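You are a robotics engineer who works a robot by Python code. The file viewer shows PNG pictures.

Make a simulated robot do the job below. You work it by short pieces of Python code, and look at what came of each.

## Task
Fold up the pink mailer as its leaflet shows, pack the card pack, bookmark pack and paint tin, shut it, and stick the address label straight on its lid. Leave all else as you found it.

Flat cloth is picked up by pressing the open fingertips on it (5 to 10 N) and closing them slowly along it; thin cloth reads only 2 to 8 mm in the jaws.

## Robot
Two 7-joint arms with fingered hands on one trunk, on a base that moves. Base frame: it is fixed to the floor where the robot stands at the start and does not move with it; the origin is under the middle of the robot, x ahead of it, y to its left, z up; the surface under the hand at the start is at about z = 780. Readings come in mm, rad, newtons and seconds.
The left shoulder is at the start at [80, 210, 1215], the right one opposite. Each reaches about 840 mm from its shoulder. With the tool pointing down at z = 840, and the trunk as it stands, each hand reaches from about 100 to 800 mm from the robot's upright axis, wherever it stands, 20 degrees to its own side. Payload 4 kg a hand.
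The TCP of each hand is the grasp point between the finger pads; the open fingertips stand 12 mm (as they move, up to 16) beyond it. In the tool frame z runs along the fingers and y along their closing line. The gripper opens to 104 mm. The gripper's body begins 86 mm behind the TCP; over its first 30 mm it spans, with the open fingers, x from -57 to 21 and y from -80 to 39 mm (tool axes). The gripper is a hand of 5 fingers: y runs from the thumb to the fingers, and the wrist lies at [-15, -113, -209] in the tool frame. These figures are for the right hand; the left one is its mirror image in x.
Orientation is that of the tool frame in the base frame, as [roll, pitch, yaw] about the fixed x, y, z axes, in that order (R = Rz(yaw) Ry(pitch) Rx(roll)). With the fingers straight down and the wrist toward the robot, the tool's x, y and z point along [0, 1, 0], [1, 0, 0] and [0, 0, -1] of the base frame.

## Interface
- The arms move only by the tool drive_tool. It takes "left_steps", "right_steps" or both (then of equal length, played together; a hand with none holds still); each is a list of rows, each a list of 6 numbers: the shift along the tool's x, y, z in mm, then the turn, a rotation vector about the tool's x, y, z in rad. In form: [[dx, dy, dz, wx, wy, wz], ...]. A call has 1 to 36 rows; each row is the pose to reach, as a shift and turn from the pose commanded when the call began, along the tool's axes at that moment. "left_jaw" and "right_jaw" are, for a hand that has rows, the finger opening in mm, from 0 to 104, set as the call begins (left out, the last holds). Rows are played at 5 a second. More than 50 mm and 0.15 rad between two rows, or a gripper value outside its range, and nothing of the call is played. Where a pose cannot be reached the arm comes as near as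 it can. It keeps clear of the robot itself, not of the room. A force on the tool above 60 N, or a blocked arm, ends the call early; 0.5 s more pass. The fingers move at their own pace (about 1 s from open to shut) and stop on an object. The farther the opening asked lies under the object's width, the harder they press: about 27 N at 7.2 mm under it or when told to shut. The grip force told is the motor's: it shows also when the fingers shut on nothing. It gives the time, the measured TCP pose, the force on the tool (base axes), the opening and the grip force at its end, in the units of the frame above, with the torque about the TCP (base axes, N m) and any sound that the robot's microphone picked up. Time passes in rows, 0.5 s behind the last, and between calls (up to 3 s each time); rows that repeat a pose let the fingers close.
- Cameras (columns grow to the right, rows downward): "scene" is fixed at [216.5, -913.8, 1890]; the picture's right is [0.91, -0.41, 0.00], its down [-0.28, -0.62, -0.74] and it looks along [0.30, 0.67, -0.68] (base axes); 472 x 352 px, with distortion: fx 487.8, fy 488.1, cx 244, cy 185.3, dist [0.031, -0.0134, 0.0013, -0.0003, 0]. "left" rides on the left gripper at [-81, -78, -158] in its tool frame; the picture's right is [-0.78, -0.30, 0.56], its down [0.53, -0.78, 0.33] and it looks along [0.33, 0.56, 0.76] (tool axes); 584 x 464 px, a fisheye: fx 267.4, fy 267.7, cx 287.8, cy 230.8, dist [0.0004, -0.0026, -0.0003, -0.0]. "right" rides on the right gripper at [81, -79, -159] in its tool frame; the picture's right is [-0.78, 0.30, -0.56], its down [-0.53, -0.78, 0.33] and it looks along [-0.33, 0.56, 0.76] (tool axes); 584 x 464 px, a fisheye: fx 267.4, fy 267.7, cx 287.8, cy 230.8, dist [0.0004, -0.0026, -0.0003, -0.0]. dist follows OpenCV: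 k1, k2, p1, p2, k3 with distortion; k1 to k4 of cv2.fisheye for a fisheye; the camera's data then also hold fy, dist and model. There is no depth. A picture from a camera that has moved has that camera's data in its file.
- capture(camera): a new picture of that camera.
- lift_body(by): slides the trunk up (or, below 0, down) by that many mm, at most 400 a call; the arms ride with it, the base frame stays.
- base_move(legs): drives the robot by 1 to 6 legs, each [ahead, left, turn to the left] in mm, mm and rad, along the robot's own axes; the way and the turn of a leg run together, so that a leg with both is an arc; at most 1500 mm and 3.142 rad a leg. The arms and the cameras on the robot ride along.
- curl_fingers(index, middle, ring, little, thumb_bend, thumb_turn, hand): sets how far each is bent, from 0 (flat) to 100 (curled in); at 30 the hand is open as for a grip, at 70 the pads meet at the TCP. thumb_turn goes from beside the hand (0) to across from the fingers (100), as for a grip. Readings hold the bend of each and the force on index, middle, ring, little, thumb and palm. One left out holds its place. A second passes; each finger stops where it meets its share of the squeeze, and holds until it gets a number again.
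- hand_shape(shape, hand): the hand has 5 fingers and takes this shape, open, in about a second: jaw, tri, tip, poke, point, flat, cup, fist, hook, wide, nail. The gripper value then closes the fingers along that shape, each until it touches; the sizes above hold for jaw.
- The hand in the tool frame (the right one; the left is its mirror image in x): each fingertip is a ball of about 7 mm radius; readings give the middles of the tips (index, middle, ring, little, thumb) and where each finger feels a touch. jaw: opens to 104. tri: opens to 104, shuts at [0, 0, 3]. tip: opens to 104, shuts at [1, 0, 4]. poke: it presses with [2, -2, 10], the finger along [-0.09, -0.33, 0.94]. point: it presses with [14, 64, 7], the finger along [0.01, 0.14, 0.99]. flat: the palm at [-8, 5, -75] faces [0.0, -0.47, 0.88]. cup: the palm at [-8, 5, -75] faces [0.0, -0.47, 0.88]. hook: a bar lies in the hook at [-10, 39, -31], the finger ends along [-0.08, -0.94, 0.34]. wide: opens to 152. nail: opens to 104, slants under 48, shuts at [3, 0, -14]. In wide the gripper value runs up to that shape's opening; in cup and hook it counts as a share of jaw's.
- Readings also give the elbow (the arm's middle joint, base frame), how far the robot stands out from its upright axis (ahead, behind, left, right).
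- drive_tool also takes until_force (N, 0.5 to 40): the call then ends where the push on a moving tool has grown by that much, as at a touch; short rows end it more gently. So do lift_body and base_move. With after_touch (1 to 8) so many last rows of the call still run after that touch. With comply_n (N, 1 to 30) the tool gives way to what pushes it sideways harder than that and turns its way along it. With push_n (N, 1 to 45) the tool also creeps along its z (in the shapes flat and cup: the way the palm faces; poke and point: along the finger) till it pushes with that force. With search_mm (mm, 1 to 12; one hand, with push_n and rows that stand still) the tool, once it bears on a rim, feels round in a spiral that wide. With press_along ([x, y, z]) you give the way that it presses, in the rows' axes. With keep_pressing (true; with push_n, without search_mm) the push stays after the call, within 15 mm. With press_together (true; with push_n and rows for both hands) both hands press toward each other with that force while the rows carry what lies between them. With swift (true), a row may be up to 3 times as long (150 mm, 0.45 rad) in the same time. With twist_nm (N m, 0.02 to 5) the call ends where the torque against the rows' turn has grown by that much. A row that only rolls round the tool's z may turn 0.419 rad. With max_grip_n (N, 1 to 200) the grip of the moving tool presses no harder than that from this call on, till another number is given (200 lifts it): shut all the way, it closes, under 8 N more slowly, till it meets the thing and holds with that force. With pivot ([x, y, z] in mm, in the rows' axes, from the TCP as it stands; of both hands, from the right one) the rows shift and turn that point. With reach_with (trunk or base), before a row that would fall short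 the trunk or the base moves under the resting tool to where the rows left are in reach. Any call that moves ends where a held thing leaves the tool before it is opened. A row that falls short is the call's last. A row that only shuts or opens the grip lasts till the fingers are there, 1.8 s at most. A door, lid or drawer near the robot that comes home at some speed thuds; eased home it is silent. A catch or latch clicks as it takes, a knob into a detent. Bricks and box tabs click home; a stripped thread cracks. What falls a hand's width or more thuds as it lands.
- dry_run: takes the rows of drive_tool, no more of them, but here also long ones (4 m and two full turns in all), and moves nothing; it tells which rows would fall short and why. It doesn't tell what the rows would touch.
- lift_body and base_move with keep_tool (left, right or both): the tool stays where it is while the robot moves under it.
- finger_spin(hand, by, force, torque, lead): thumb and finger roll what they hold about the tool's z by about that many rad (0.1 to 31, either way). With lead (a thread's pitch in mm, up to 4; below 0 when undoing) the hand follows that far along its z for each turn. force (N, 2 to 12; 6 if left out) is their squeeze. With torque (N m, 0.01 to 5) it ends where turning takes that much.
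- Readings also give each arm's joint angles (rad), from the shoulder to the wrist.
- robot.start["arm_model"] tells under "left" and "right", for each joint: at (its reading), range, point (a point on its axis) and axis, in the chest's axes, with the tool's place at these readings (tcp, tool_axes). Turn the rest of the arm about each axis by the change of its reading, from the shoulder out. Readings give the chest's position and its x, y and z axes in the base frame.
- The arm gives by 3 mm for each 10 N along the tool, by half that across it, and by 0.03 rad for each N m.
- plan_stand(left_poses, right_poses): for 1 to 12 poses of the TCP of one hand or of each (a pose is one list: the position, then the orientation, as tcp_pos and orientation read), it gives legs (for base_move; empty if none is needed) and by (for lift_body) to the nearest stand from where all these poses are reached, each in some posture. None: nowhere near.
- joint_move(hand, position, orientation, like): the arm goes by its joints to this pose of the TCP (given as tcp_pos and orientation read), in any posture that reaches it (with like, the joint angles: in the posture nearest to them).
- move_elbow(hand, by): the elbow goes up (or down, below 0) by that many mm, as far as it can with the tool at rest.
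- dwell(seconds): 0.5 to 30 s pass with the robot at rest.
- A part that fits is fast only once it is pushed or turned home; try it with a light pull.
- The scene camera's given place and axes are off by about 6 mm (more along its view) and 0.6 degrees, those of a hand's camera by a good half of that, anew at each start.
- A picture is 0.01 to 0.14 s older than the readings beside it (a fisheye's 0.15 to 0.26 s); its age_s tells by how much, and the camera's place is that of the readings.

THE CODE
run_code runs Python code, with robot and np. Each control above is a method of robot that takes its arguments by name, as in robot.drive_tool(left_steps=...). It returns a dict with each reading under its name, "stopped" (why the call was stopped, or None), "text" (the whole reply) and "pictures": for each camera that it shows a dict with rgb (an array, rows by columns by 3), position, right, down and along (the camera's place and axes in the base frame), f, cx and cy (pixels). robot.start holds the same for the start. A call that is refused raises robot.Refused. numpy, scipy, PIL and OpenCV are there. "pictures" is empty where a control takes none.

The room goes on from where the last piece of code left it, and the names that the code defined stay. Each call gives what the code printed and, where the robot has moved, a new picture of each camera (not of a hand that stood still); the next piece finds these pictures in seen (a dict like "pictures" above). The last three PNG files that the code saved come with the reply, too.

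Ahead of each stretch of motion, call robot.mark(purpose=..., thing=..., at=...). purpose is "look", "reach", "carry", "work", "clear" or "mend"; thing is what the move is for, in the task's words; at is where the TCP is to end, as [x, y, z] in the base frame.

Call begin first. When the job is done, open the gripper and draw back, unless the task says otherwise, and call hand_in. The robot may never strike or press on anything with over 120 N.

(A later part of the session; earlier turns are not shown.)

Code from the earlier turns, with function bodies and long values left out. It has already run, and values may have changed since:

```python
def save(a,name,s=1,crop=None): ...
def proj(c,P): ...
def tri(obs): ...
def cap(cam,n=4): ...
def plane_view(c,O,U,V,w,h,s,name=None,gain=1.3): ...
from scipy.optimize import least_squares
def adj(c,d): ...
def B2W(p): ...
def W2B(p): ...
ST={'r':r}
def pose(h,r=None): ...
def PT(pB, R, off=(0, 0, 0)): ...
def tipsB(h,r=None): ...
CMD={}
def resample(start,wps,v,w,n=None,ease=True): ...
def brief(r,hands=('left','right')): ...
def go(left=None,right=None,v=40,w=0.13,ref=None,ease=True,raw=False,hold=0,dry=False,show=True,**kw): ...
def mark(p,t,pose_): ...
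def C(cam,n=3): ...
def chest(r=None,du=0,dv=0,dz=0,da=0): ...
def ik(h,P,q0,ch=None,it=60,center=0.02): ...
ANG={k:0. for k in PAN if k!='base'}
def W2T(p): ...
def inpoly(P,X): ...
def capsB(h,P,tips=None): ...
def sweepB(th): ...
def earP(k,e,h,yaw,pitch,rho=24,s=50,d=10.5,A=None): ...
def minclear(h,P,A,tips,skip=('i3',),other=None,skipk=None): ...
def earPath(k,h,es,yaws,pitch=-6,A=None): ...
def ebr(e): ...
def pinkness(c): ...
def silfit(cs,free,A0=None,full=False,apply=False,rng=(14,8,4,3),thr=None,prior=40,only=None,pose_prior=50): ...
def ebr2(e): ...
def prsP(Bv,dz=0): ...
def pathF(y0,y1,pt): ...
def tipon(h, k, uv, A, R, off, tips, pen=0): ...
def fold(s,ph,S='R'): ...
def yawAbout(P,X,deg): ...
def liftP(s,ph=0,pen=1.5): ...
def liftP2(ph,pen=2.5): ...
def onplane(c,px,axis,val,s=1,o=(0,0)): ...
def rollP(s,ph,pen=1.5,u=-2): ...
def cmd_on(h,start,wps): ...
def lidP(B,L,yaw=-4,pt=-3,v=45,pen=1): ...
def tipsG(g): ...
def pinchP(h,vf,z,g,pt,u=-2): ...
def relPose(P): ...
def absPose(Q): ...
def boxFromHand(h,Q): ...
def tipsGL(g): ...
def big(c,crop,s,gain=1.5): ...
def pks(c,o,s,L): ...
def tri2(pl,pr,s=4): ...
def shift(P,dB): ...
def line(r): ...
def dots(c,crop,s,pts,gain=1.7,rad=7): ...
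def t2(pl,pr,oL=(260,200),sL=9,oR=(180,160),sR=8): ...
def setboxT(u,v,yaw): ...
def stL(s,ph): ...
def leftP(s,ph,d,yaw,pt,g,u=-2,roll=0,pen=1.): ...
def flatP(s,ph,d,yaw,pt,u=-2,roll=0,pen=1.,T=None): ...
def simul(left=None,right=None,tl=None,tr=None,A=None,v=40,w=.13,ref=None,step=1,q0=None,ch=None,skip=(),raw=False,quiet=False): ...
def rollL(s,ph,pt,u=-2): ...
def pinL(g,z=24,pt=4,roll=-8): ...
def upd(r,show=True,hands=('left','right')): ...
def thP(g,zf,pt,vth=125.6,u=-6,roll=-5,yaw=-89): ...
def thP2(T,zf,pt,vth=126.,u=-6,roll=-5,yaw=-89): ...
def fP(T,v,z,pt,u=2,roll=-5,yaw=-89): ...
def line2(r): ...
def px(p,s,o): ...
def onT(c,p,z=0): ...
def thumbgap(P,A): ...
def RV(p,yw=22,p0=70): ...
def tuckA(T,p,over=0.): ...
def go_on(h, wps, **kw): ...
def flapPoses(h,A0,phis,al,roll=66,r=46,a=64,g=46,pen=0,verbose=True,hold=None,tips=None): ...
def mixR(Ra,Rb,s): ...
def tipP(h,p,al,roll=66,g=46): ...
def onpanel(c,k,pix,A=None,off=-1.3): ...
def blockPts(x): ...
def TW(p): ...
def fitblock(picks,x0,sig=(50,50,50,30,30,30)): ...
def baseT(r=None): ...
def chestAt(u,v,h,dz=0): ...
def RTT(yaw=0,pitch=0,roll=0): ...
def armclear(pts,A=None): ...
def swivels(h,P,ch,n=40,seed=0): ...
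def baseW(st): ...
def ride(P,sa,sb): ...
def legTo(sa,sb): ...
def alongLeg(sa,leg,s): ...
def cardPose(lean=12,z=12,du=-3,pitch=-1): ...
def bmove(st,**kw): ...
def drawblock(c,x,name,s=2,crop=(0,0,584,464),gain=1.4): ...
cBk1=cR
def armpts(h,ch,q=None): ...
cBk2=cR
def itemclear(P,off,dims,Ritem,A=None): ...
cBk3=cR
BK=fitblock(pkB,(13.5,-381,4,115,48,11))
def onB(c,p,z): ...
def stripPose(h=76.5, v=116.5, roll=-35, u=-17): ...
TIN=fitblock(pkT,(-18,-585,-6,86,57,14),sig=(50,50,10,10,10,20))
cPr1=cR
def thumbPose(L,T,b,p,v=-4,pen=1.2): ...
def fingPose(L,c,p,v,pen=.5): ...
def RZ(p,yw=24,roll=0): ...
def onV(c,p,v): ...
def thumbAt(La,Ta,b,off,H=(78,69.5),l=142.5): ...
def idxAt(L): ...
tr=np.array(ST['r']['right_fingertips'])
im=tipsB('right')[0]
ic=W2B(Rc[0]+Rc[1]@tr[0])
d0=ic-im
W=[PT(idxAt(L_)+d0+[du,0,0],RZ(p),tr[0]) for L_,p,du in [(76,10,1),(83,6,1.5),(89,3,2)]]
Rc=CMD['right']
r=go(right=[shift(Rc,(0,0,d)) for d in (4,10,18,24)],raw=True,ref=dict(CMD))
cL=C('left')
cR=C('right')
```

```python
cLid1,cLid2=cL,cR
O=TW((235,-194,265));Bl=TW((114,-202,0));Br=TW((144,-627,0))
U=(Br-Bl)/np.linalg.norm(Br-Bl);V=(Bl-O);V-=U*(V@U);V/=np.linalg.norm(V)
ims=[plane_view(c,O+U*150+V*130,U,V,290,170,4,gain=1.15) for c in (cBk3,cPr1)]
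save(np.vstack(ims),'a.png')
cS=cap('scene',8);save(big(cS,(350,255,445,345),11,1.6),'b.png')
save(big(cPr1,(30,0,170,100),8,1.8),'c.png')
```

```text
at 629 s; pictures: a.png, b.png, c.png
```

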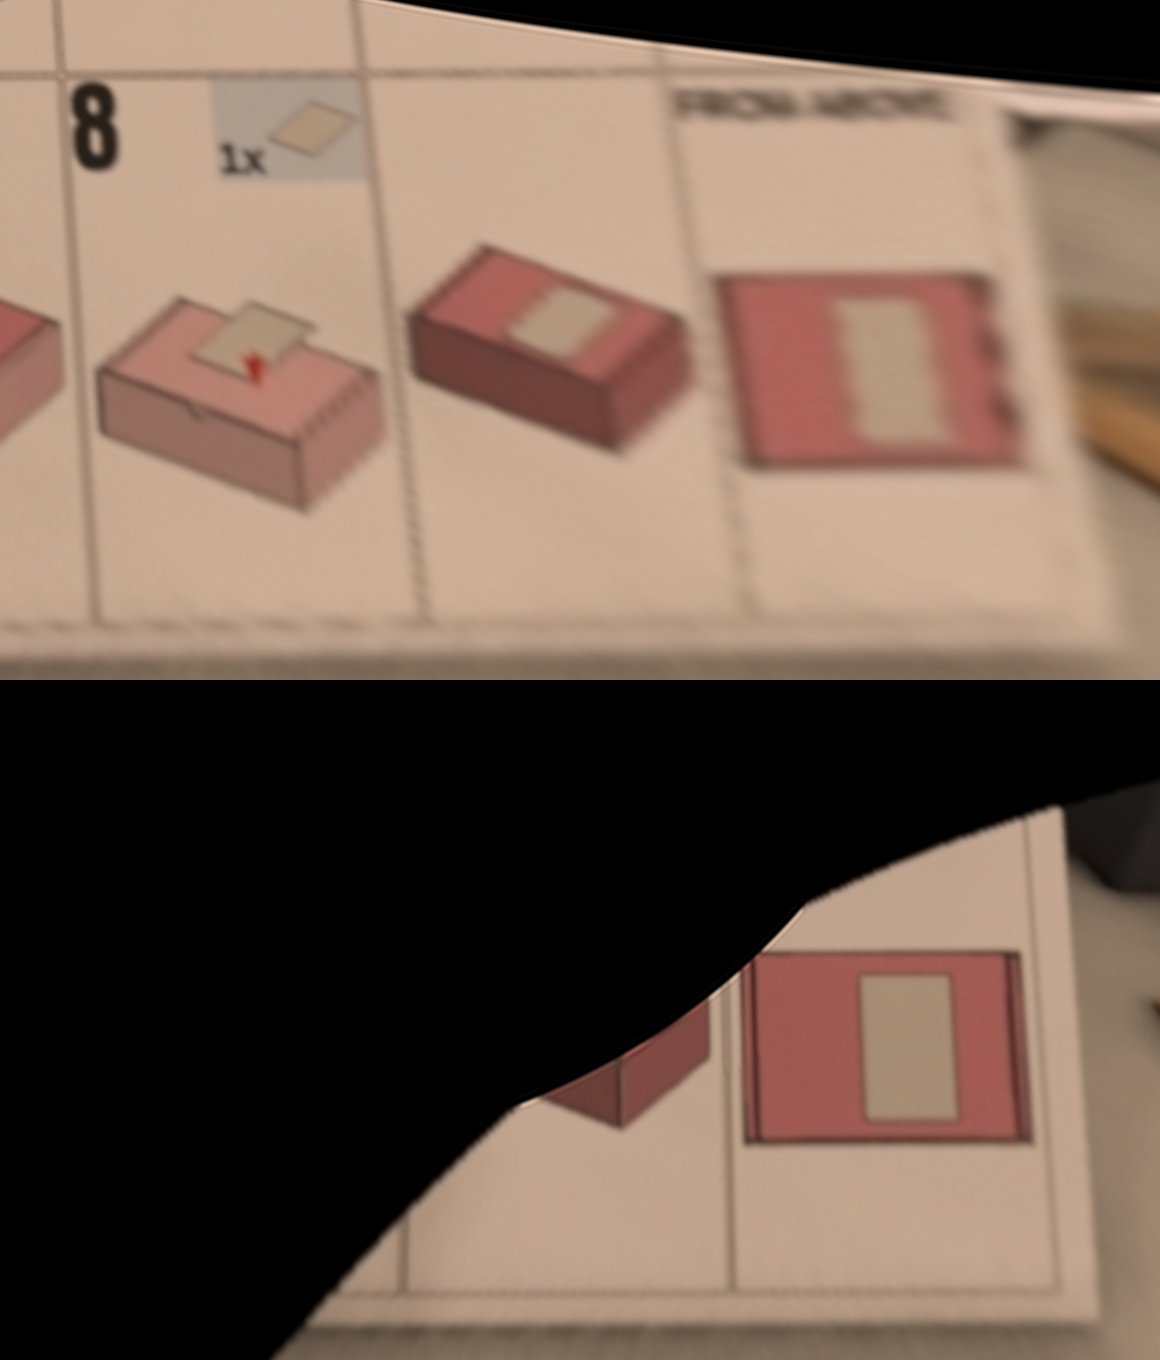

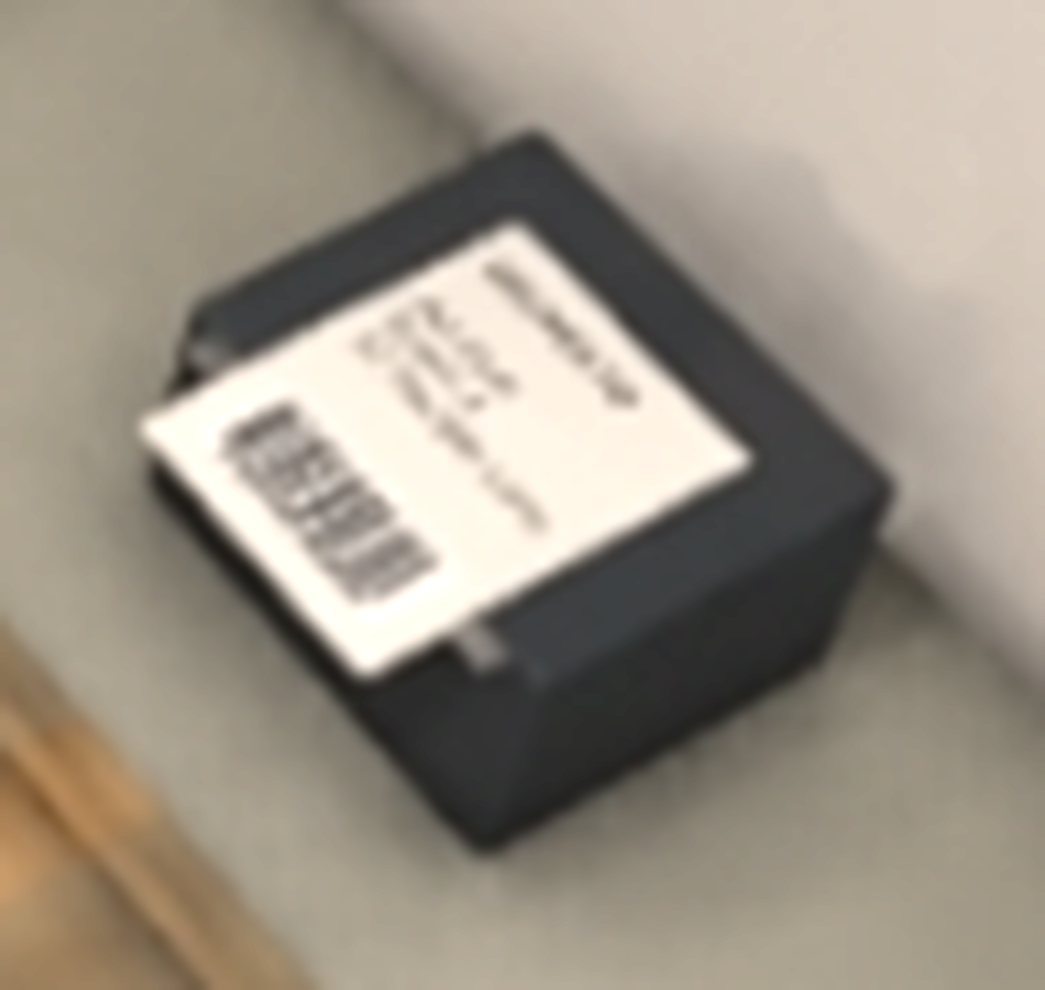

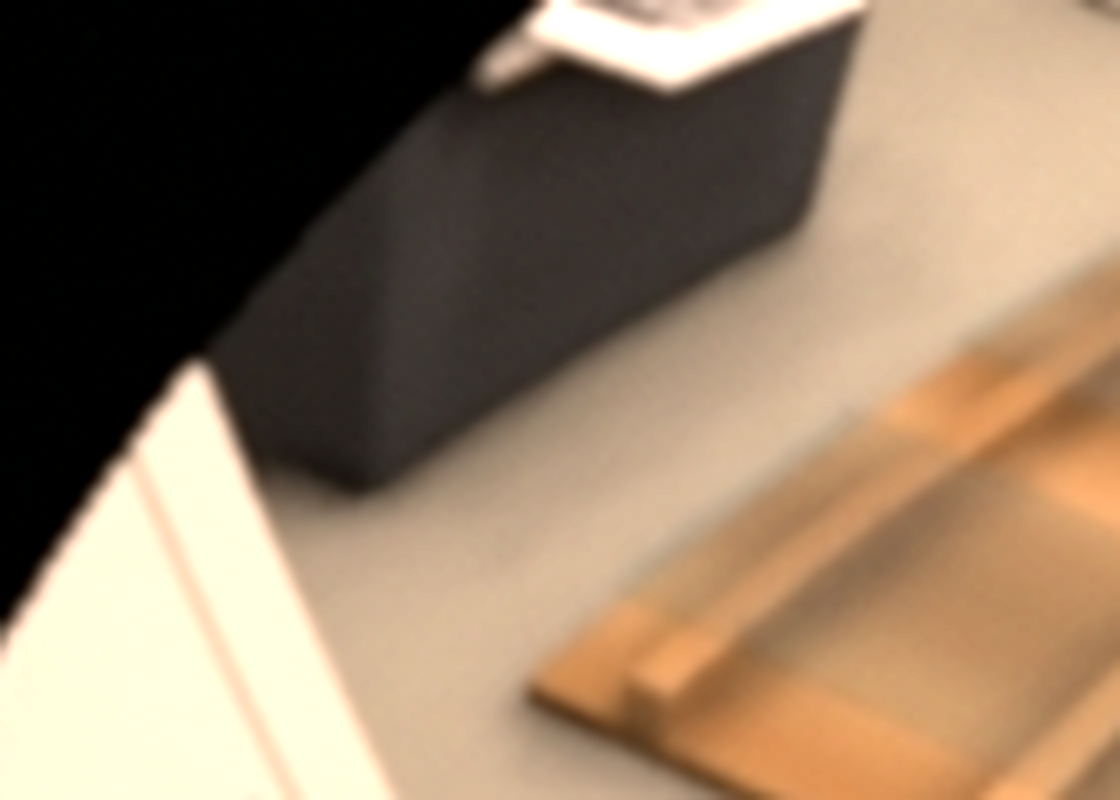

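```python
BKv=BK.copy();BKv[1]+=2.7;BKv[5]=10.5;TNv=TIN.copy();TNv[1]+=1;TNv[5]=12
K=[(blockPts(BKv)[i],px(p,8,(180,220))) for i,p in enumerate([(365,141),(433,226),(160,362),(94,277)])]+[(blockPts(TNv)[i],px(p,8,(180,220))) for i,p in enumerate([(552,575),(618,708),(377,800),(315,660)])]
print('rack corner',onT(cPr1,px((530,690),8,(30,0)),2).round(1),'leaflet corner',onT(cPr1,(117,172),0).round(1),onT(cBk3,px((103,768),2,(0,0)),0).round(1))
print('printer foot',onT(cPr1,px((365,492),8,(30,0)),0).round(1),onT(cPr1,px((803,222),8,(30,0)),0).round(1))
save(big(cS,(110,110,370,330),4.5,1.5),'a.png')
```

```text
rack corner [ 232.6 -706.3    2. ] leaflet corner [ 143.6 -624.6    0. ] [ 111.1 -205.     0. ]
printer foot [ 292. -732.    0.] [ 289.2 -847.7    0. ]
at 629 s; pictures: a.png
```

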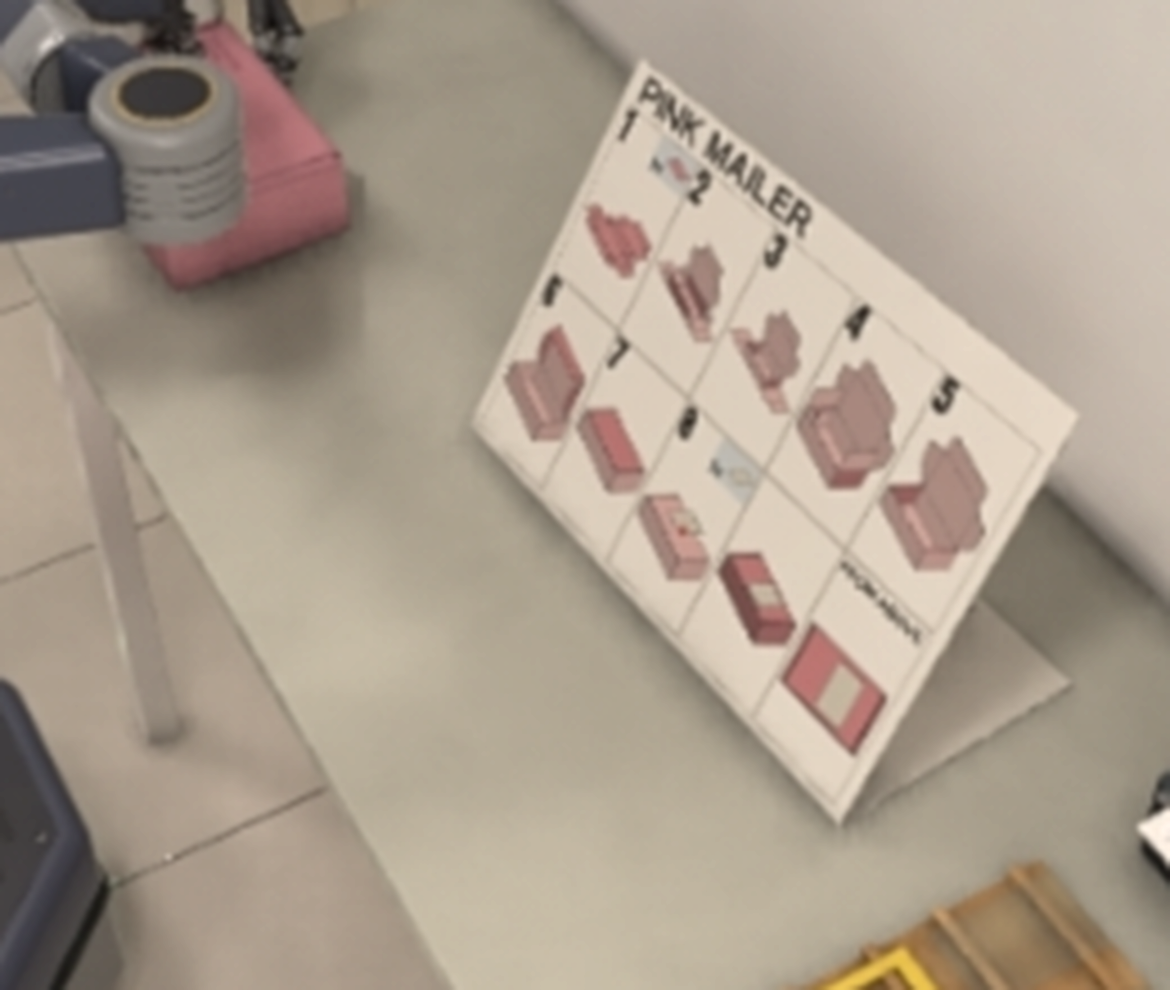

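```python
K2=K+[(np.array(X,float),px(p,4.5,(110,110))) for X,p in [((232.6,-706.3,2),(1038,860)),((143.6,-624.6,0),(840,824)),((112,-204,0),(471,425))]]
K2+=[(W2T(B2W((77,-117.5,0))),px((350,222),4.5,(110,110))),(W2T(B2W((-73,-117.5,0))),px((180,290),4.5,(110,110)))]
def res(d): c=adj(cS,d);return np.r_[np.ravel([proj(c,TW(X))-p for X,p in K2]),d[:3]/10,d[3:]/.02]
s=least_squares(res,np.zeros(6));dS=s.x;print(dS.round(4),s.fun[:-6].reshape(-1,2).round(1).tolist());cSc=adj(cS,dS)
o,sc=(350,255),11
pkP=[(cSc,i,px(p,sc,o)) for i,p in [(0,(533,122)),(1,(900,485)),(2,(540,690)),(3,(193,305)),(5,(825,660)),(6,(485,858)),(7,(148,488))]]+[(cPr1,7,px((365,492),8,(30,0))),(cPr1,6,px((803,222),8,(30,0)))]
PRN=fitblock(pkP,(340,-790,0,100,115,80))
pkLb=[(cSc,i,px(p,sc,o)) for i,p in [(0,(515,217)),(1,(760,462)),(2,(367,682)),(3,(133,428))]]+[(cPr1,3,px((668,92),8,(30,0))),(cPr1,2,px((868,6),8,(30,0)))]
LAB=fitblock(pkLb,(310,-790,0,116,75,80))
print(blockPts(PRN)[:4].round(),blockPts(LAB)[:4].round())
print('leaflet top right',[onT(cSc,px((1080,412),4.5,(110,110)),z).round() for z in (255,265)],'foot',onT(cSc,px((1072,685),4.5,(110,110)),0).round())
```

```text
[ 8.21600e-01 -1.26997e+01 -3.69830e+00  0.00000e+00 -2.80000e-03
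  1.03000e-02] [[-0.5, -0.6], [-0.6, -1.1], [0.1, -1.1], [0.3, -1.3], [-0.2, 0.0], [0.0, 0.1], [-0.2, -0.2], [-0.1, -0.0], [1.1, 0.6], [0.2, 1.0], [0.4, 0.5], [0.3, 1.6], [-0.9, 0.6]]
block [ 3.419e+02 -7.882e+02 -4.000e-01  1.062e+02  1.168e+02  7.270e+01] res [[0.5, 0.6], [-0.1, -0.2], [0.8, -0.3], [0.5, 0.4], [-0.1, 0.1], [0.0, 0.4], [0.3, 0.0], [0.1, 1.7], [-0.2, 0.5]]
block [ 319.7 -783.8    2.3  114.5   65.3   66.4] res [[1.1, 1.4], [-2.3, -3.3], [0.6, -2.3], [3.4, 2.0], [-2.4, 2.9], [4.3, -1.7]]
[[ 395. -730.   73.]
 [ 395. -847.   73.]
 [ 288. -846.   73.]
 [ 289. -729.   73.]] [[ 376. -749.   66.]
 [ 378. -814.   66.]
 [ 264. -819.   66.]
 [ 261. -753.   66.]]
leaflet top right [array([ 302., -602.,  255.]), array([ 295., -610.,  265.])] foot [ 334. -610.    0.]
at 629 s; pictures: none, as the robot has not moved
```

```python
for z in (73,77): print(z,[onT(cSc,px(p,sc,o),z).round(1).tolist() for p in [(515,217),(760,462),(367,682),(133,428)]])
def triT(L):
    X,e=tri(L);return W2T(X).round(1),e
for ps,pp in [((133,428),(668,92)),((367,682),(868,6)),((205,352),(480,82))]:
    print(triT([(cSc,*px(ps,sc,o)),(cPr1,*px(pp,8,(30,0)))]))
save(big(cBk3,(235,0,300,30),14,1.3),'a.png');save(big(cBk1,(355,70,400,110),18,1.3),'b.png');save(big(cBk2,(430,185,470,225),18,1.3),'c.png')
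```

```text
73 [[371.8, -747.1, 73.0], [371.3, -827.0, 73.0], [254.3, -825.4, 73.0], [253.8, -747.5, 73.0]]
77 [[369.0, -749.0, 77.0], [368.5, -828.6, 77.0], [251.9, -826.9, 77.0], [251.4, -749.4, 77.0]]
(array([ 253.7, -747.7,   74.1]), [array([ 0.1, -0.2]), array([0.3, 0.3])])
(array([ 266.1, -818.7,   60.3]), [array([ 0.8, -1.3]), array([1.7, 1.8])])
(array([ 282.8, -739.1,   71.7]), [array([-0. ,  0.1]), array([-0.1, -0.1])])
at 629 s; pictures: a.png, b.png, c.png
```

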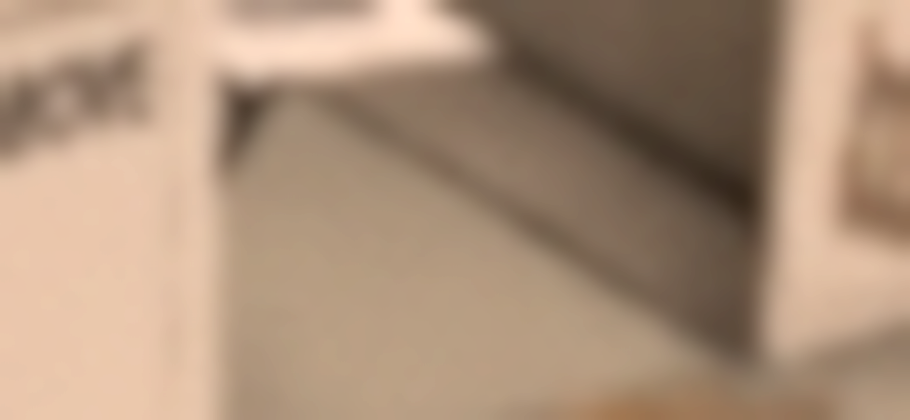

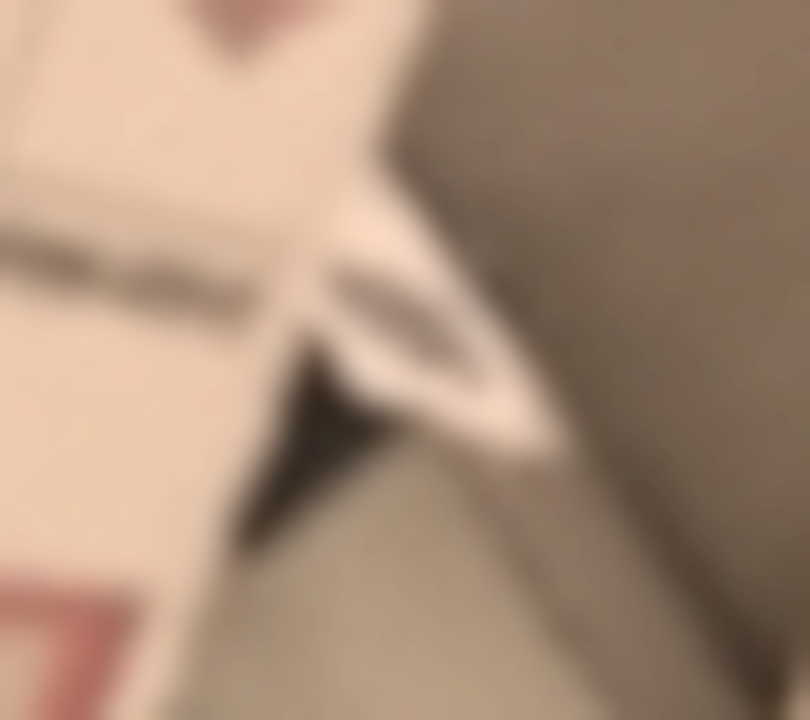

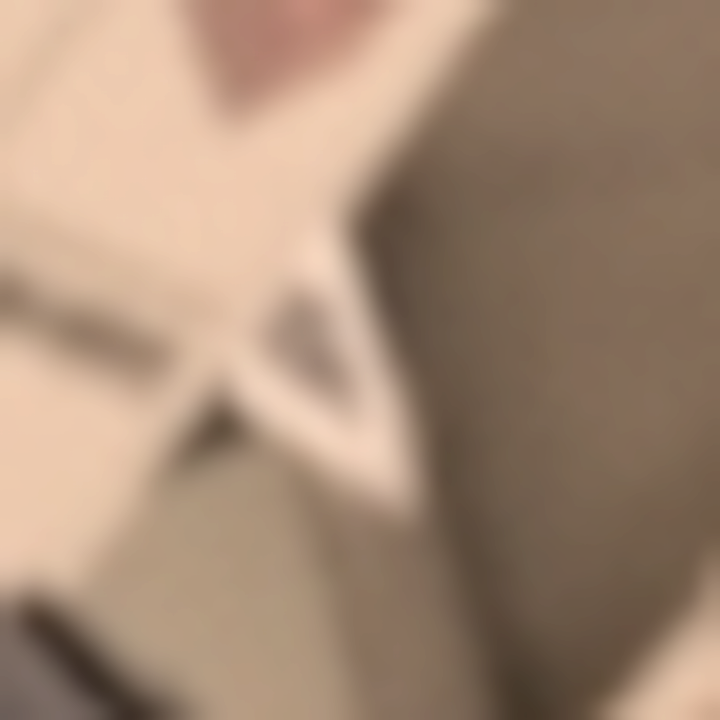

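```python
LAB=np.array([312.7,-786.7,0,117,78,74.]);PRN=np.array([342,-788,-.4,106,117,72.7])
def labelGrip(p=55,du=0,dz=0,dv=0,u=271):
    return (TW((u+du,LAB[1]+2+dv,74.3+dz))-RTT(LAB[2],p,0)@np.array([0,0,3.5]),RTT(LAB[2],p,0))
def handT(h,P,tips):
    X,Rr,N=capsB(h,P,tips);return W2T(B2W(X)),Rr,N
def boxdist(X,lo,hi): return np.linalg.norm(np.maximum(np.maximum(np.array(lo)-X,X-np.array(hi)),0),axis=1)
OBS={'printer':((289,-847,0),(395,-729,73)),'bar':((279,-835,68),(289,-739,73)),'rack':((-85,-1100,0),(234,-700,32)),'label':((254,-826,73.8),(371,-747,74.3))}
def obsclear(h,P,tips,keys=OBS):
    X,Rr,N=handT(h,P,tips);out={}
    for k in keys:
        d=boxdist(X,*OBS[k])-Rr;out[k]=(round(d.min()),str(N[d.argmin()]))
    return out
for p in (50,55,60):
    for g in (30,0): print(p,g,obsclear('right',labelGrip(p),tipsG(g)),np.round(W2T(labelGrip(p)[0]+tipsG(g)[[0,4]]@labelGrip(p)[1].T)).tolist())
S3=np.array([-450,-570,0.]);ch=chestAt(*S3,dz=100)
for q,mg,pts in sorted(swivels('right',labelGrip(55),ch,24),key=lambda s:s[2][3][2])[::3]:
    X=W2T(B2W(np.linspace(pts[3],pts[5],20)));print(q.round(2),round(mg,2),W2T(B2W(pts[3])).round(),round((boxdist(X,*OBS['rack'])-np.linspace(58,44,20)).min()))
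```

```text
50 30 {'printer': (11, 'i3'), 'bar': (11, 'i3'), 'rack': (21, 't2'), 'label': (8, 't3')} [[286.0, -779.0, 91.0], [256.0, -784.0, 58.0]]
50 0 {'printer': (7, 'i3'), 'bar': (0, 'i3'), 'rack': (35, 't2'), 'label': (-6, 't3')} [[276.0, -779.0, 79.0], [266.0, -784.0, 69.0]]
55 30 {'printer': (13, 'i3'), 'bar': (12, 'i3'), 'rack': (18, 't2'), 'label': (9, 't3')} [[284.0, -779.0, 92.0], [257.0, -784.0, 57.0]]
55 0 {'printer': (8, 'i3'), 'bar': (1, 'i3'), 'rack': (25, 'wrist2'), 'label': (-5, 't3')} [[276.0, -779.0, 80.0], [266.0, -784.0, 69.0]]
60 30 {'printer': (14, 'i3'), 'bar': (13, 'i3'), 'rack': (-2, 'wrist2'), 'label': (11, 't3')} [[283.0, -779.0, 93.0], [259.0, -784.0, 55.0]]
60 0 {'printer': (9, 'i3'), 'bar': (1, 'i3'), 'rack': (-2, 'wrist2'), 'label': (-3, 't3')} [[275.0, -779.0, 80.0], [267.0, -784.0, 68.0]]
[ 0.06  0.42 -0.03  1.01 -0.19  0.18  0.2 ] 0.97 [-268. -789.  126.] 27
[-0.19  0.44  0.39  1.01 -0.82  0.23  0.65] 0.97 [-264. -754.  129.] 27
[ 0.47  0.5  -0.75  1.01  0.99  0.26 -0.64] 0.97 [-262. -853.  137.] 27
[ 0.55  0.54 -0.93  1.01  1.18  0.32 -0.73] 0.97 [-257. -871.  145.] 27
[ 0.57  0.56 -0.99  1.01 -1.89 -0.34  2.38] 0.62 [-255. -878.  148.] 27
[-0.61  0.79  1.54  1.01 -1.84  0.65  0.88] 0.97 [-208. -644.  198.] 27
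[-0.53  1.09  2.05  1.01 -2.26  0.92  0.69] 0.52 [-147. -632.  278.] 27
at 629 s; pictures: none, as the robot has not moved
```

```python
import time
from PIL import Image
s=robot.capture(camera='scene')
im=Image.fromarray(s['pictures']['scene']['rgb'])
im.resize((im.width*3,im.height*3),Image.LANCZOS).save('sc.png')
```

```text
at 629 s; pictures: sc.png
```

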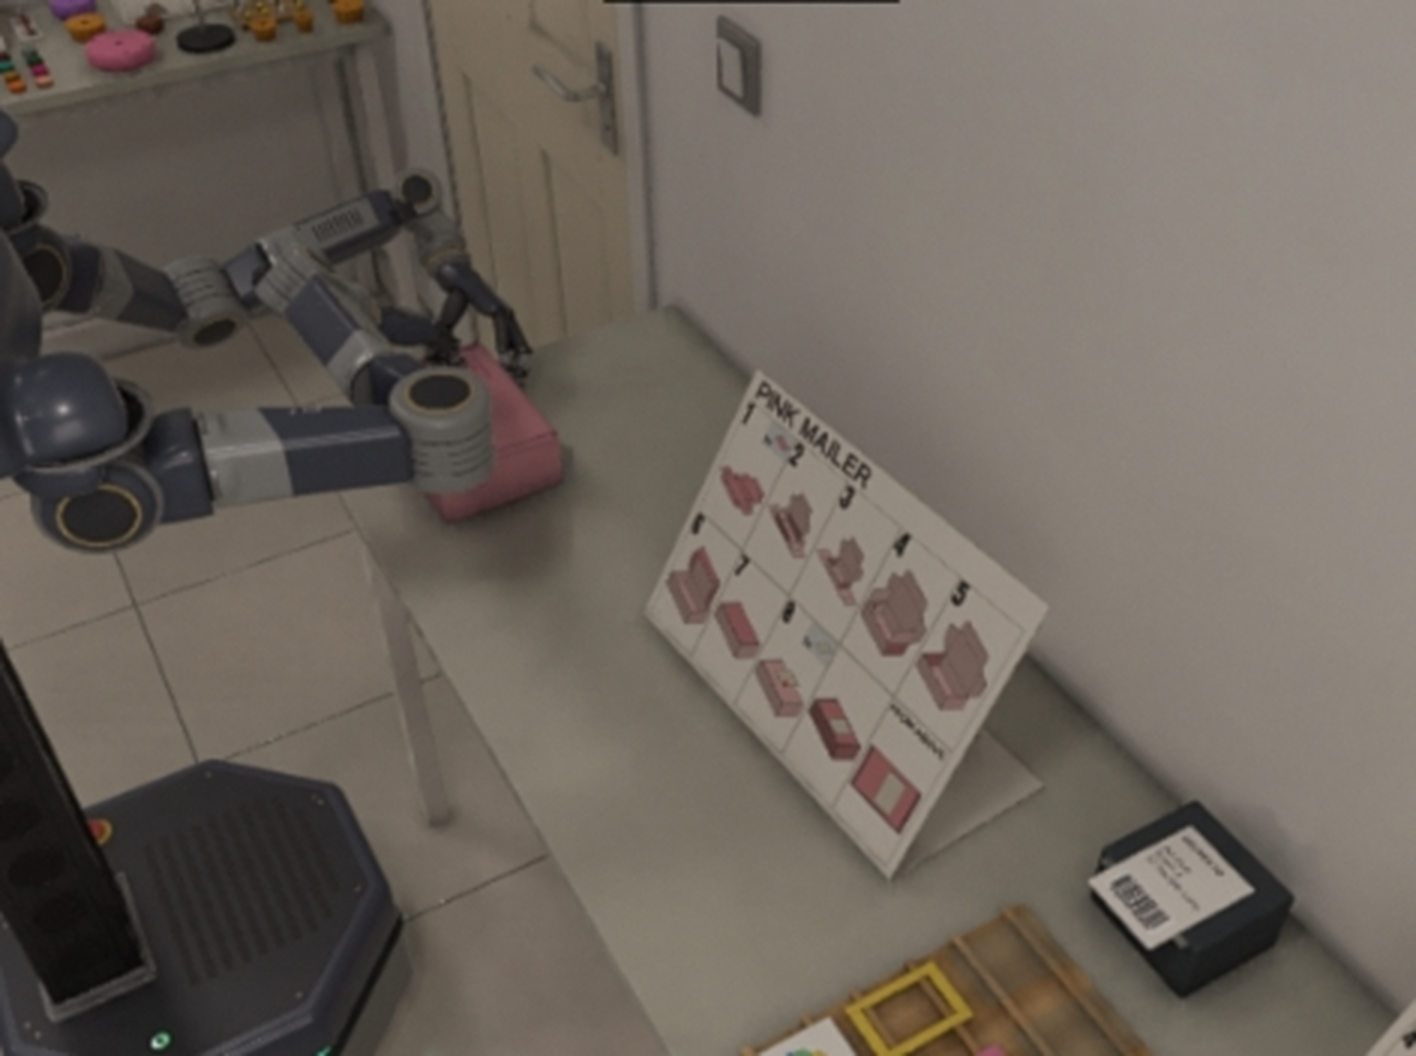

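```python
ANG['L']=92;ANG['T']=88;ANG['B']=89
print(ANG)
up=lambda P,dz:(P[0]+[0,0,dz],P[1])
s0=baseT();print(s0)
S3=(-450,-570,0)
ch1=chest(dz=100)
Rr0=up(pose('right'),100);Ll0=up(pose('left'),100)
Rtrav=(TW((100,s0[1]-215,150)),RTT(0,55,0))
Ltrav=(TW((s0[0]+440,s0[1]+90,200)),RTT(-65,0,0))
q,out=simul([Ltrav],[Rtrav],tipsGL(60),tipsG(60),ref={'left':Ll0,'right':Rr0},ch=ch1,v=45,w=.13)
print({h:q[h].round(2) for h in q})
ch3=chestAt(*S3,100)
R3=ride(Rtrav,s0,np.array(S3));print(W2T(R3[0]))
G=labelGrip(55)
Pre=(G[0]+TW((-45,0,12))-TW((0,0,0)),G[1])
qq=q['right']
for P in resample(R3,[Pre,G],30,.13,ease=False):
    qq,ep,er,mg,pts=ik('right',P,qq,ch3,it=16)
    print(W2T(P[0]).round(),round(ep,1),round(mg,2),qq.round(2),'elb',W2T(B2W(pts[3])).round(),'wr',W2T(B2W(pts[5])).round(),obsclear('right',P,tipsG(24)))
```

```text
{'F': 90, 'B': 89, 'L': 92, 'T': 88, 'eFL': np.float64(90.0), 'eBL': 90, 'fL': np.float64(88.76187353973651), 'sL': 90, 'rL': 90, 'iL': 90, 'eFR': 90, 'eBR': 90, 'fR': 89, 'sR': 90, 'rR': 90, 'iR': 90}
[-4.36386257e+02  1.13282581e+02  2.63352628e-01]
 0 | l [45, 87, 148] (51, 'L:r3') ik 0 mg 0.43 elb [-220, 301, 229] | r [-39, 10, 194] (64, 'hand') ik 0 mg 0.63 elb [-126, -347, 384]
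 1 | l [32, 81, 155] (59, 'L:r3') ik 0 mg 0.46 elb [-228, 313, 230] | r [-28, -27, 188] (60, 'hand') ik 0 mg 0.61 elb [-141, -383, 367]
 2 | l [19, 75, 162] (69, 'L:r3') ik 0 mg 0.50 elb [-235, 325, 234] | r [-17, -63, 182] (70, 'hand') ik 0 mg 0.52 elb [-164, -418, 345]
 3 | l [6, 68, 169] (79, 'L:r3') ik 0 mg 0.53 elb [-240, 337, 241] | r [-6, -100, 176] (79, 'rR:t3') ik 0 mg 0.47 elb [-199, -451, 315]
 4 | l [-7, 62, 176] (89, 'L:r3') ik 0 mg 0.57 elb [-244, 348, 249] | r [5, -137, 171] (74, 'rR:t3') ik 0 mg 0.45 elb [-245, -478, 284]
 5 | l [-20, 56, 183] (98, 'L:r3') ik 0 mg 0.61 elb [-246, 358, 260] | r [16, -173, 165] (84, 'rR:t3') ik 0 mg 0.47 elb [-298, -495, 257]
 6 | l [-33, 50, 190] (99, '') ik 0 mg 0.64 elb [-246, 367, 271] | r [27, -210, 159] (99, '') ik 0 mg 0.48 elb [-347, -500, 238]
 7 | l [-46, 44, 197] (99, '') ik 0 mg 0.67 elb [-245, 374, 285] | r [38, -246, 153] (99, '') ik 0 mg 0.42 elb [-384, -498, 226]
 8 | l [-52, 40, 200] (99, '') ik 0 mg 0.70 elb [-244, 379, 295] | r [44, -265, 150] (99, '') ik 0 mg 0.41 elb [-395, -497, 223]
{'left': array([ 0.84,  1.2 , -1.27,  1.86,  1.42, -1.31, -0.23]), 'right': array([ 1.43,  0.87, -2.16,  1.89, -1.11, -0.81,  1.89])}
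[  85.39237486 -787.46315016  150.        ]
[ 111. -787.  138.] 0.0 0.5 [ 1.36  0.81 -2.07  1.78 -1.13 -0.75  1.9 ] elb [ -342. -1005.   209.] wr [-125. -801.  166.] {'printer': (174, 'i3'), 'bar': (165, 'i3'), 'rack': (82, 't3'), 'label': (143, 'i3')}
[ 137. -786.  127.] 0.0 0.58 [ 1.29  0.74 -1.95  1.67 -1.17 -0.67  1.91] elb [-332. -988.  192.] wr [-100. -801.  154.] {'printer': (146, 'i3'), 'bar': (137, 'i3'), 'rack': (70, 't3'), 'label': (115, 'i3')}
[ 163. -786.  115.] 0.0 0.66 [ 1.2   0.67 -1.82  1.56 -1.23 -0.59  1.93] elb [-321. -967.  177.] wr [ -74. -800.  142.] {'printer': (118, 'i3'), 'bar': (109, 'i3'), 'rack': (59, 't3'), 'label': (87, 'i3')}
[ 188. -785.  104.] 0.0 0.78 [ 1.09  0.62 -1.67  1.43 -1.32 -0.52  1.98] elb [-307. -948.  166.] wr [ -48. -800.  131.] {'printer': (90, 'i3'), 'bar': (81, 'i3'), 'rack': (47, 't3'), 'label': (60, 'i3')}
[ 214. -785.   92.] 0.0 0.92 [ 0.95  0.62 -1.54  1.3  -1.41 -0.49  2.08] elb [-287. -935.  163.] wr [ -22. -800.  119.] {'printer': (62, 'i3'), 'bar': (53, 'i3'), 'rack': (36, 't3'), 'label': (33, 'i3')}
[ 241. -785.   84.] 0.0 0.81 [ 0.81  0.66 -1.44  1.16 -1.48 -0.49  2.2 ] elb [-261. -927.  169.] wr [   4. -800.  111.] {'printer': (34, 'i3'), 'bar': (27, 'i3'), 'rack': (27, 't3'), 'label': (16, 'i3')}
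[ 268. -785.   76.] 0.0 0.68 [ 0.68  0.72 -1.39  1.01 -1.52 -0.51  2.32] elb [-233. -920.  180.] wr [  32. -800.  103.] {'printer': (11, 'i3'), 'bar': (10, 'i3'), 'rack': (20, 't2'), 'label': (7, 't3')}
at 629 s; pictures: none, as the robot has not moved
```

```python
mark('clear','pink mailer',Rr0)
r=upd(robot.lift_body(by=100))
for h in ('left','right'): CMD[h]=pose(h)
if not r['stopped']:
    mark('reach','address label',Rtrav)
    r=go([Ltrav],[Rtrav],v=45,w=.13,ref=dict(CMD),left_jaw=30,right_jaw=30)
```

```text
t 630.7 stopped: None {}
  left tcpB [52.3, 89.5, 142.5] F(B) [-0.9, 0.2, 0.5] ff [0.0, 0.1, 0.0, 0.0, 0.0, 0.1] gap 96.4 grip 0.0
     tips [[86.8, 46.7, 142.5], [95.0, 54.9, 131.2], [105.5, 65.6, 123.0], [121.2, 84.2, 125.2], [10.7, 127.6, 141.4]] elbowB [-216.0, 293.0, 225.0] q [0.54, 0.96, -0.71, 0.95, 1.5, -1.61, -0.38]
  right tcpB [-45.7, 29.0, 196.5] F(B) [-1.1, -0.2, 0.0] ff [0.1, 0.0, 0.1, 0.0, 0.1, 0.0] gap 88.1 grip 0.1
     tips [[-1.6, 53.7, 195.8], [5.0, 39.5, 195.4], [11.6, 25.3, 199.8], [17.3, 10.0, 215.4], [-92.7, 5.5, 190.7]] elbowB [-119.0, -331.0, 396.0] q [0.17, 1.53, -1.57, 1.8, 0.87, -1.38, 1.27]
t 633.4 stopped: None {}
  left tcpB [-54.0, 43.3, 201.5] F(B) [0.1, -0.2, 0.5] ff [0.1, 0.1, 0.0, 0.0, 0.0, 0.1] gap 29.6 grip 0.0
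     tips [[-50.1, 20.4, 197.6], [-34.0, 28.0, 197.3], [-20.5, 34.6, 201.3], [-4.8, 38.0, 213.3], [-63.2, 64.4, 198.1]] elbowB [-244.0, 312.0, 210.0] q [0.66, 0.89, -0.91, 1.87, 1.17, -1.67, -0.32]
  right tcpB [45.2, -267.2, 149.6] F(B) [-0.3, -0.4, -0.2] ff [0.0, 0.0, 0.1, 0.1, 0.0, 0.1] gap 30.0 grip 0.0
     tips [[60.5, -261.1, 164.7], [61.4, -278.8, 165.2], [58.6, -294.7, 168.5], [49.9, -308.6, 177.4], [34.9, -267.6, 128.6]] elbowB [-305.0, -527.0, 314.0] q [1.14, 1.21, -2.32, 1.89, -0.96, -1.17, 2.15]
   ["left joints allow a turn about the tool's z of: [2.967, -1.222]", "right joints allow a turn about the tool's z of: [5.411, -1.047]"]
at 633 s; pictures: scene, right, left
```

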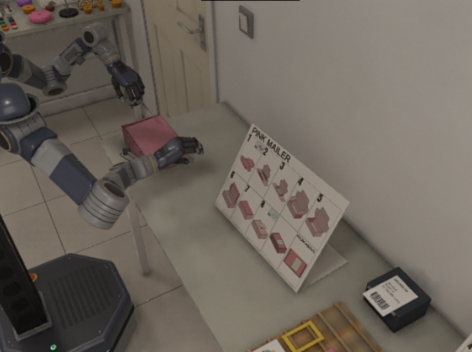

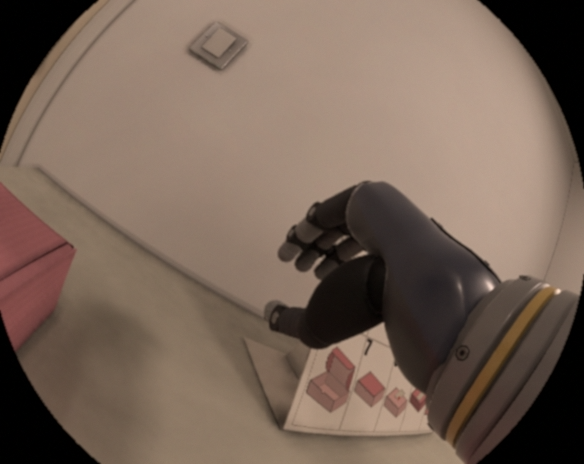

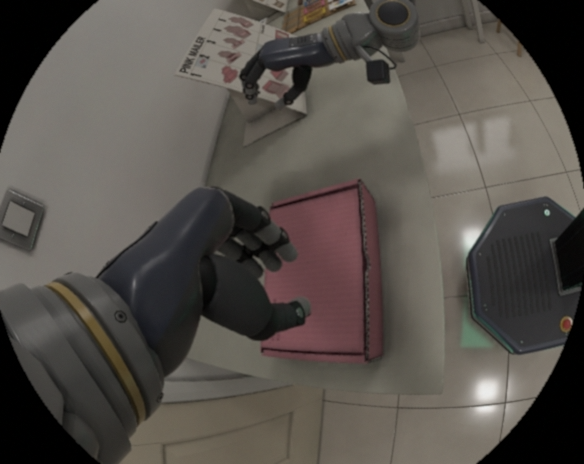

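```python
cL=C('left',4);cLtrav=cL
for p in [(481,42),(520,56),(466,25),(497,32),(405,65)]:
    print(p,onT(cL,p,-780).round())
print(W2T([216.5,-913.8,1890]))
save(big(cL,(300,0,584,200),4,1.4),'a.png')
save(big(cL,(230,160,420,380),6,1.5),'b.png')
```

```text
(481, 42) [ -779. -1402.  -780.]
(520, 56) [ -974. -1179.  -780.]
(466, 25) [ -780. -1666.  -780.]
(497, 32) [ -964. -1495.  -780.]
(405, 65) [ -175. -1343.  -780.]
[ -369.46683256 -1239.73572335  1109.5       ]
at 633 s; pictures: a.png, b.png
```

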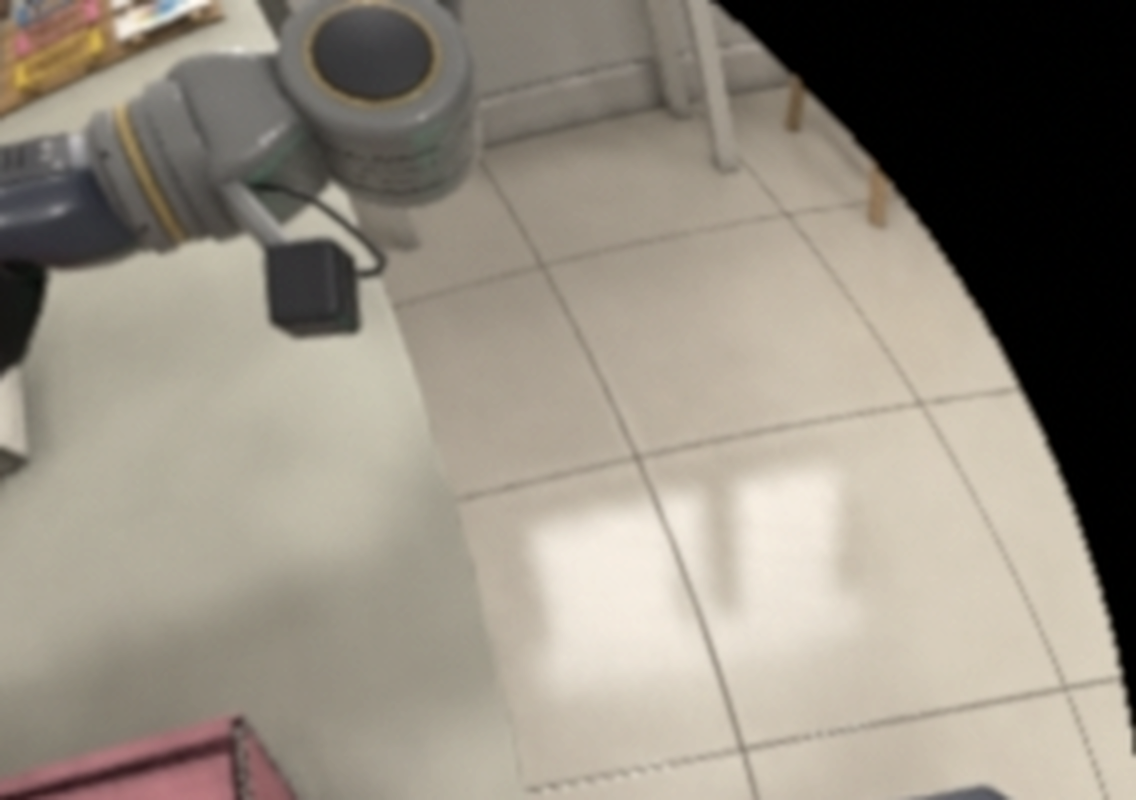

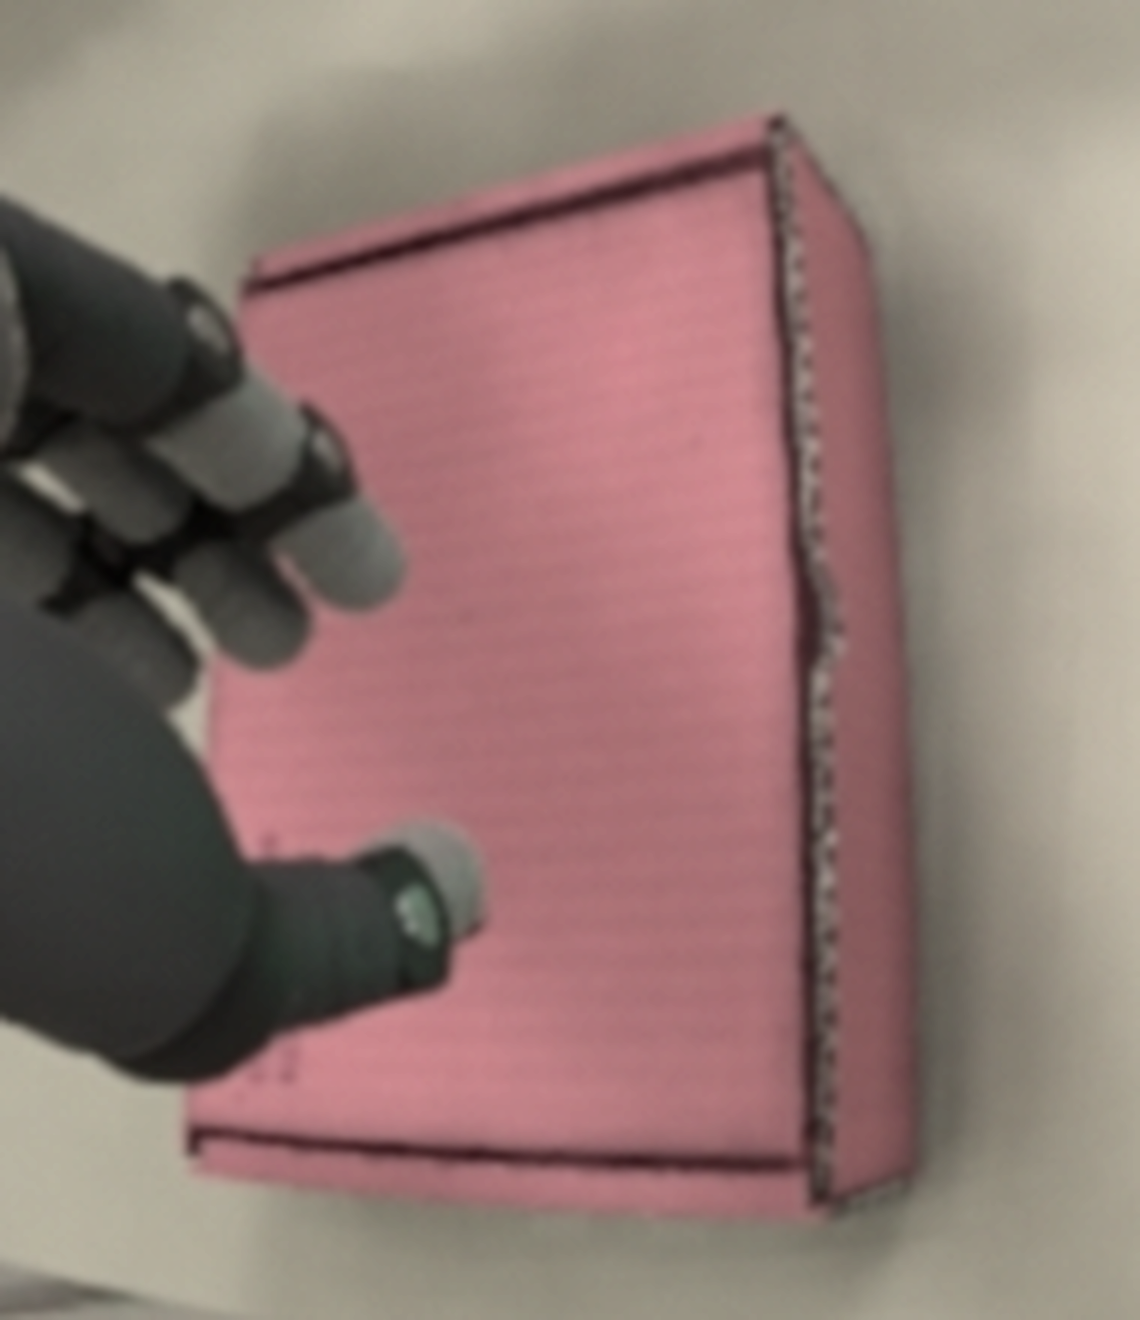

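```python
s0=baseT()
mark('reach','address label',ride(CMD['right'],s0,np.array(S3)))
r=bmove(S3)
brief(r)
print(W2T(pose('right')[0]),W2T(pose('left')[0]))
```

```text
leg [-15.2, -683.3, -0.0046] now [-454.9 -573.9   -1. ] stopped None t 637.7
t 637.7 stopped: None {}
  left tcpB [-70.9, -652.9, 200.7] F(B) [-1.2, -0.4, -0.5] ff [0.0, 0.0, 0.0, 0.0, 0.0, 0.1] gap 29.6 grip 0.1
     tips [[-67.4, -675.9, 196.8], [-51.2, -668.5, 196.4], [-37.6, -662.1, 200.4], [-21.9, -659.0, 212.4], [-79.8, -631.7, 197.3]] elbowB [-257.0, -377.0, 210.0] q [0.66, 0.89, -0.91, 1.87, 1.17, -1.66, -0.32]
  right tcpB [23.9, -962.1, 149.2] F(B) [0.1, 0.3, 0.1] ff [0.1, 0.0, 0.1, 0.0, 0.0, 0.0] gap 30.0 grip 0.1
     tips [[39.4, -956.2, 164.3], [40.0, -974.0, 164.7], [37.0, -989.8, 168.1], [28.0, -1003.6, 176.9], [13.7, -962.3, 128.2]] elbowB [-329.0, -1218.0, 313.0] q [1.14, 1.21, -2.32, 1.89, -0.96, -1.17, 2.15]
[  80.62330565 -799.22290006  149.2       ] [ -14.48316103 -490.1113021   200.7       ]
at 638 s; pictures: scene, right, left
```

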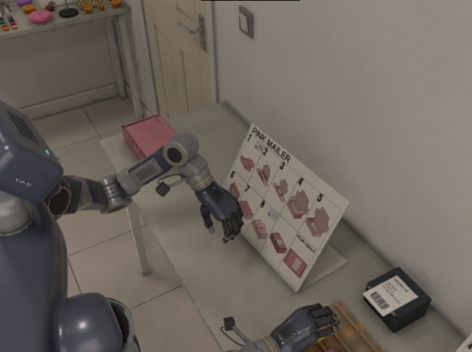

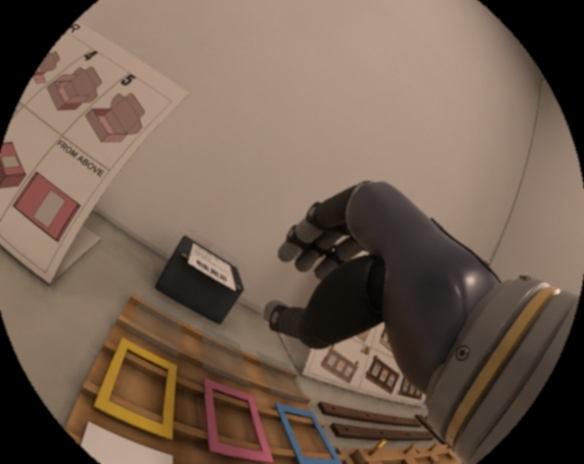

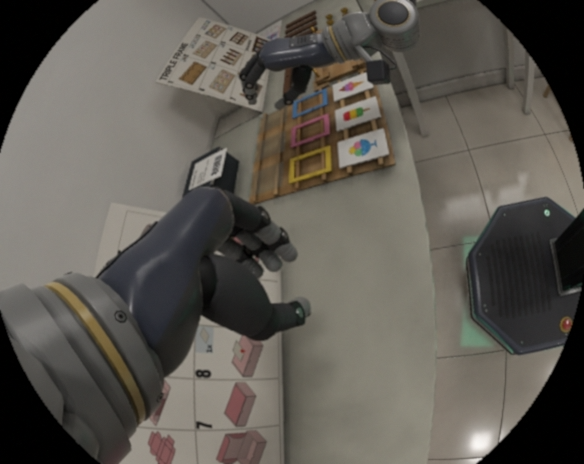

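```python
cL=C('left',6);cR=C('right',6);cSc=adj(cap('scene',4),dS)
cR_a,cL_a=cR,cL
save(big(cR,(145,220,265,335),10,1.5),'a.png')
save(big(cL,(170,130,260,210),12,1.5),'b.png')
save(big(cR,(0,110,130,290),7,1.5),'c.png')
```

```text
at 638 s; pictures: a.png, b.png, c.png
```

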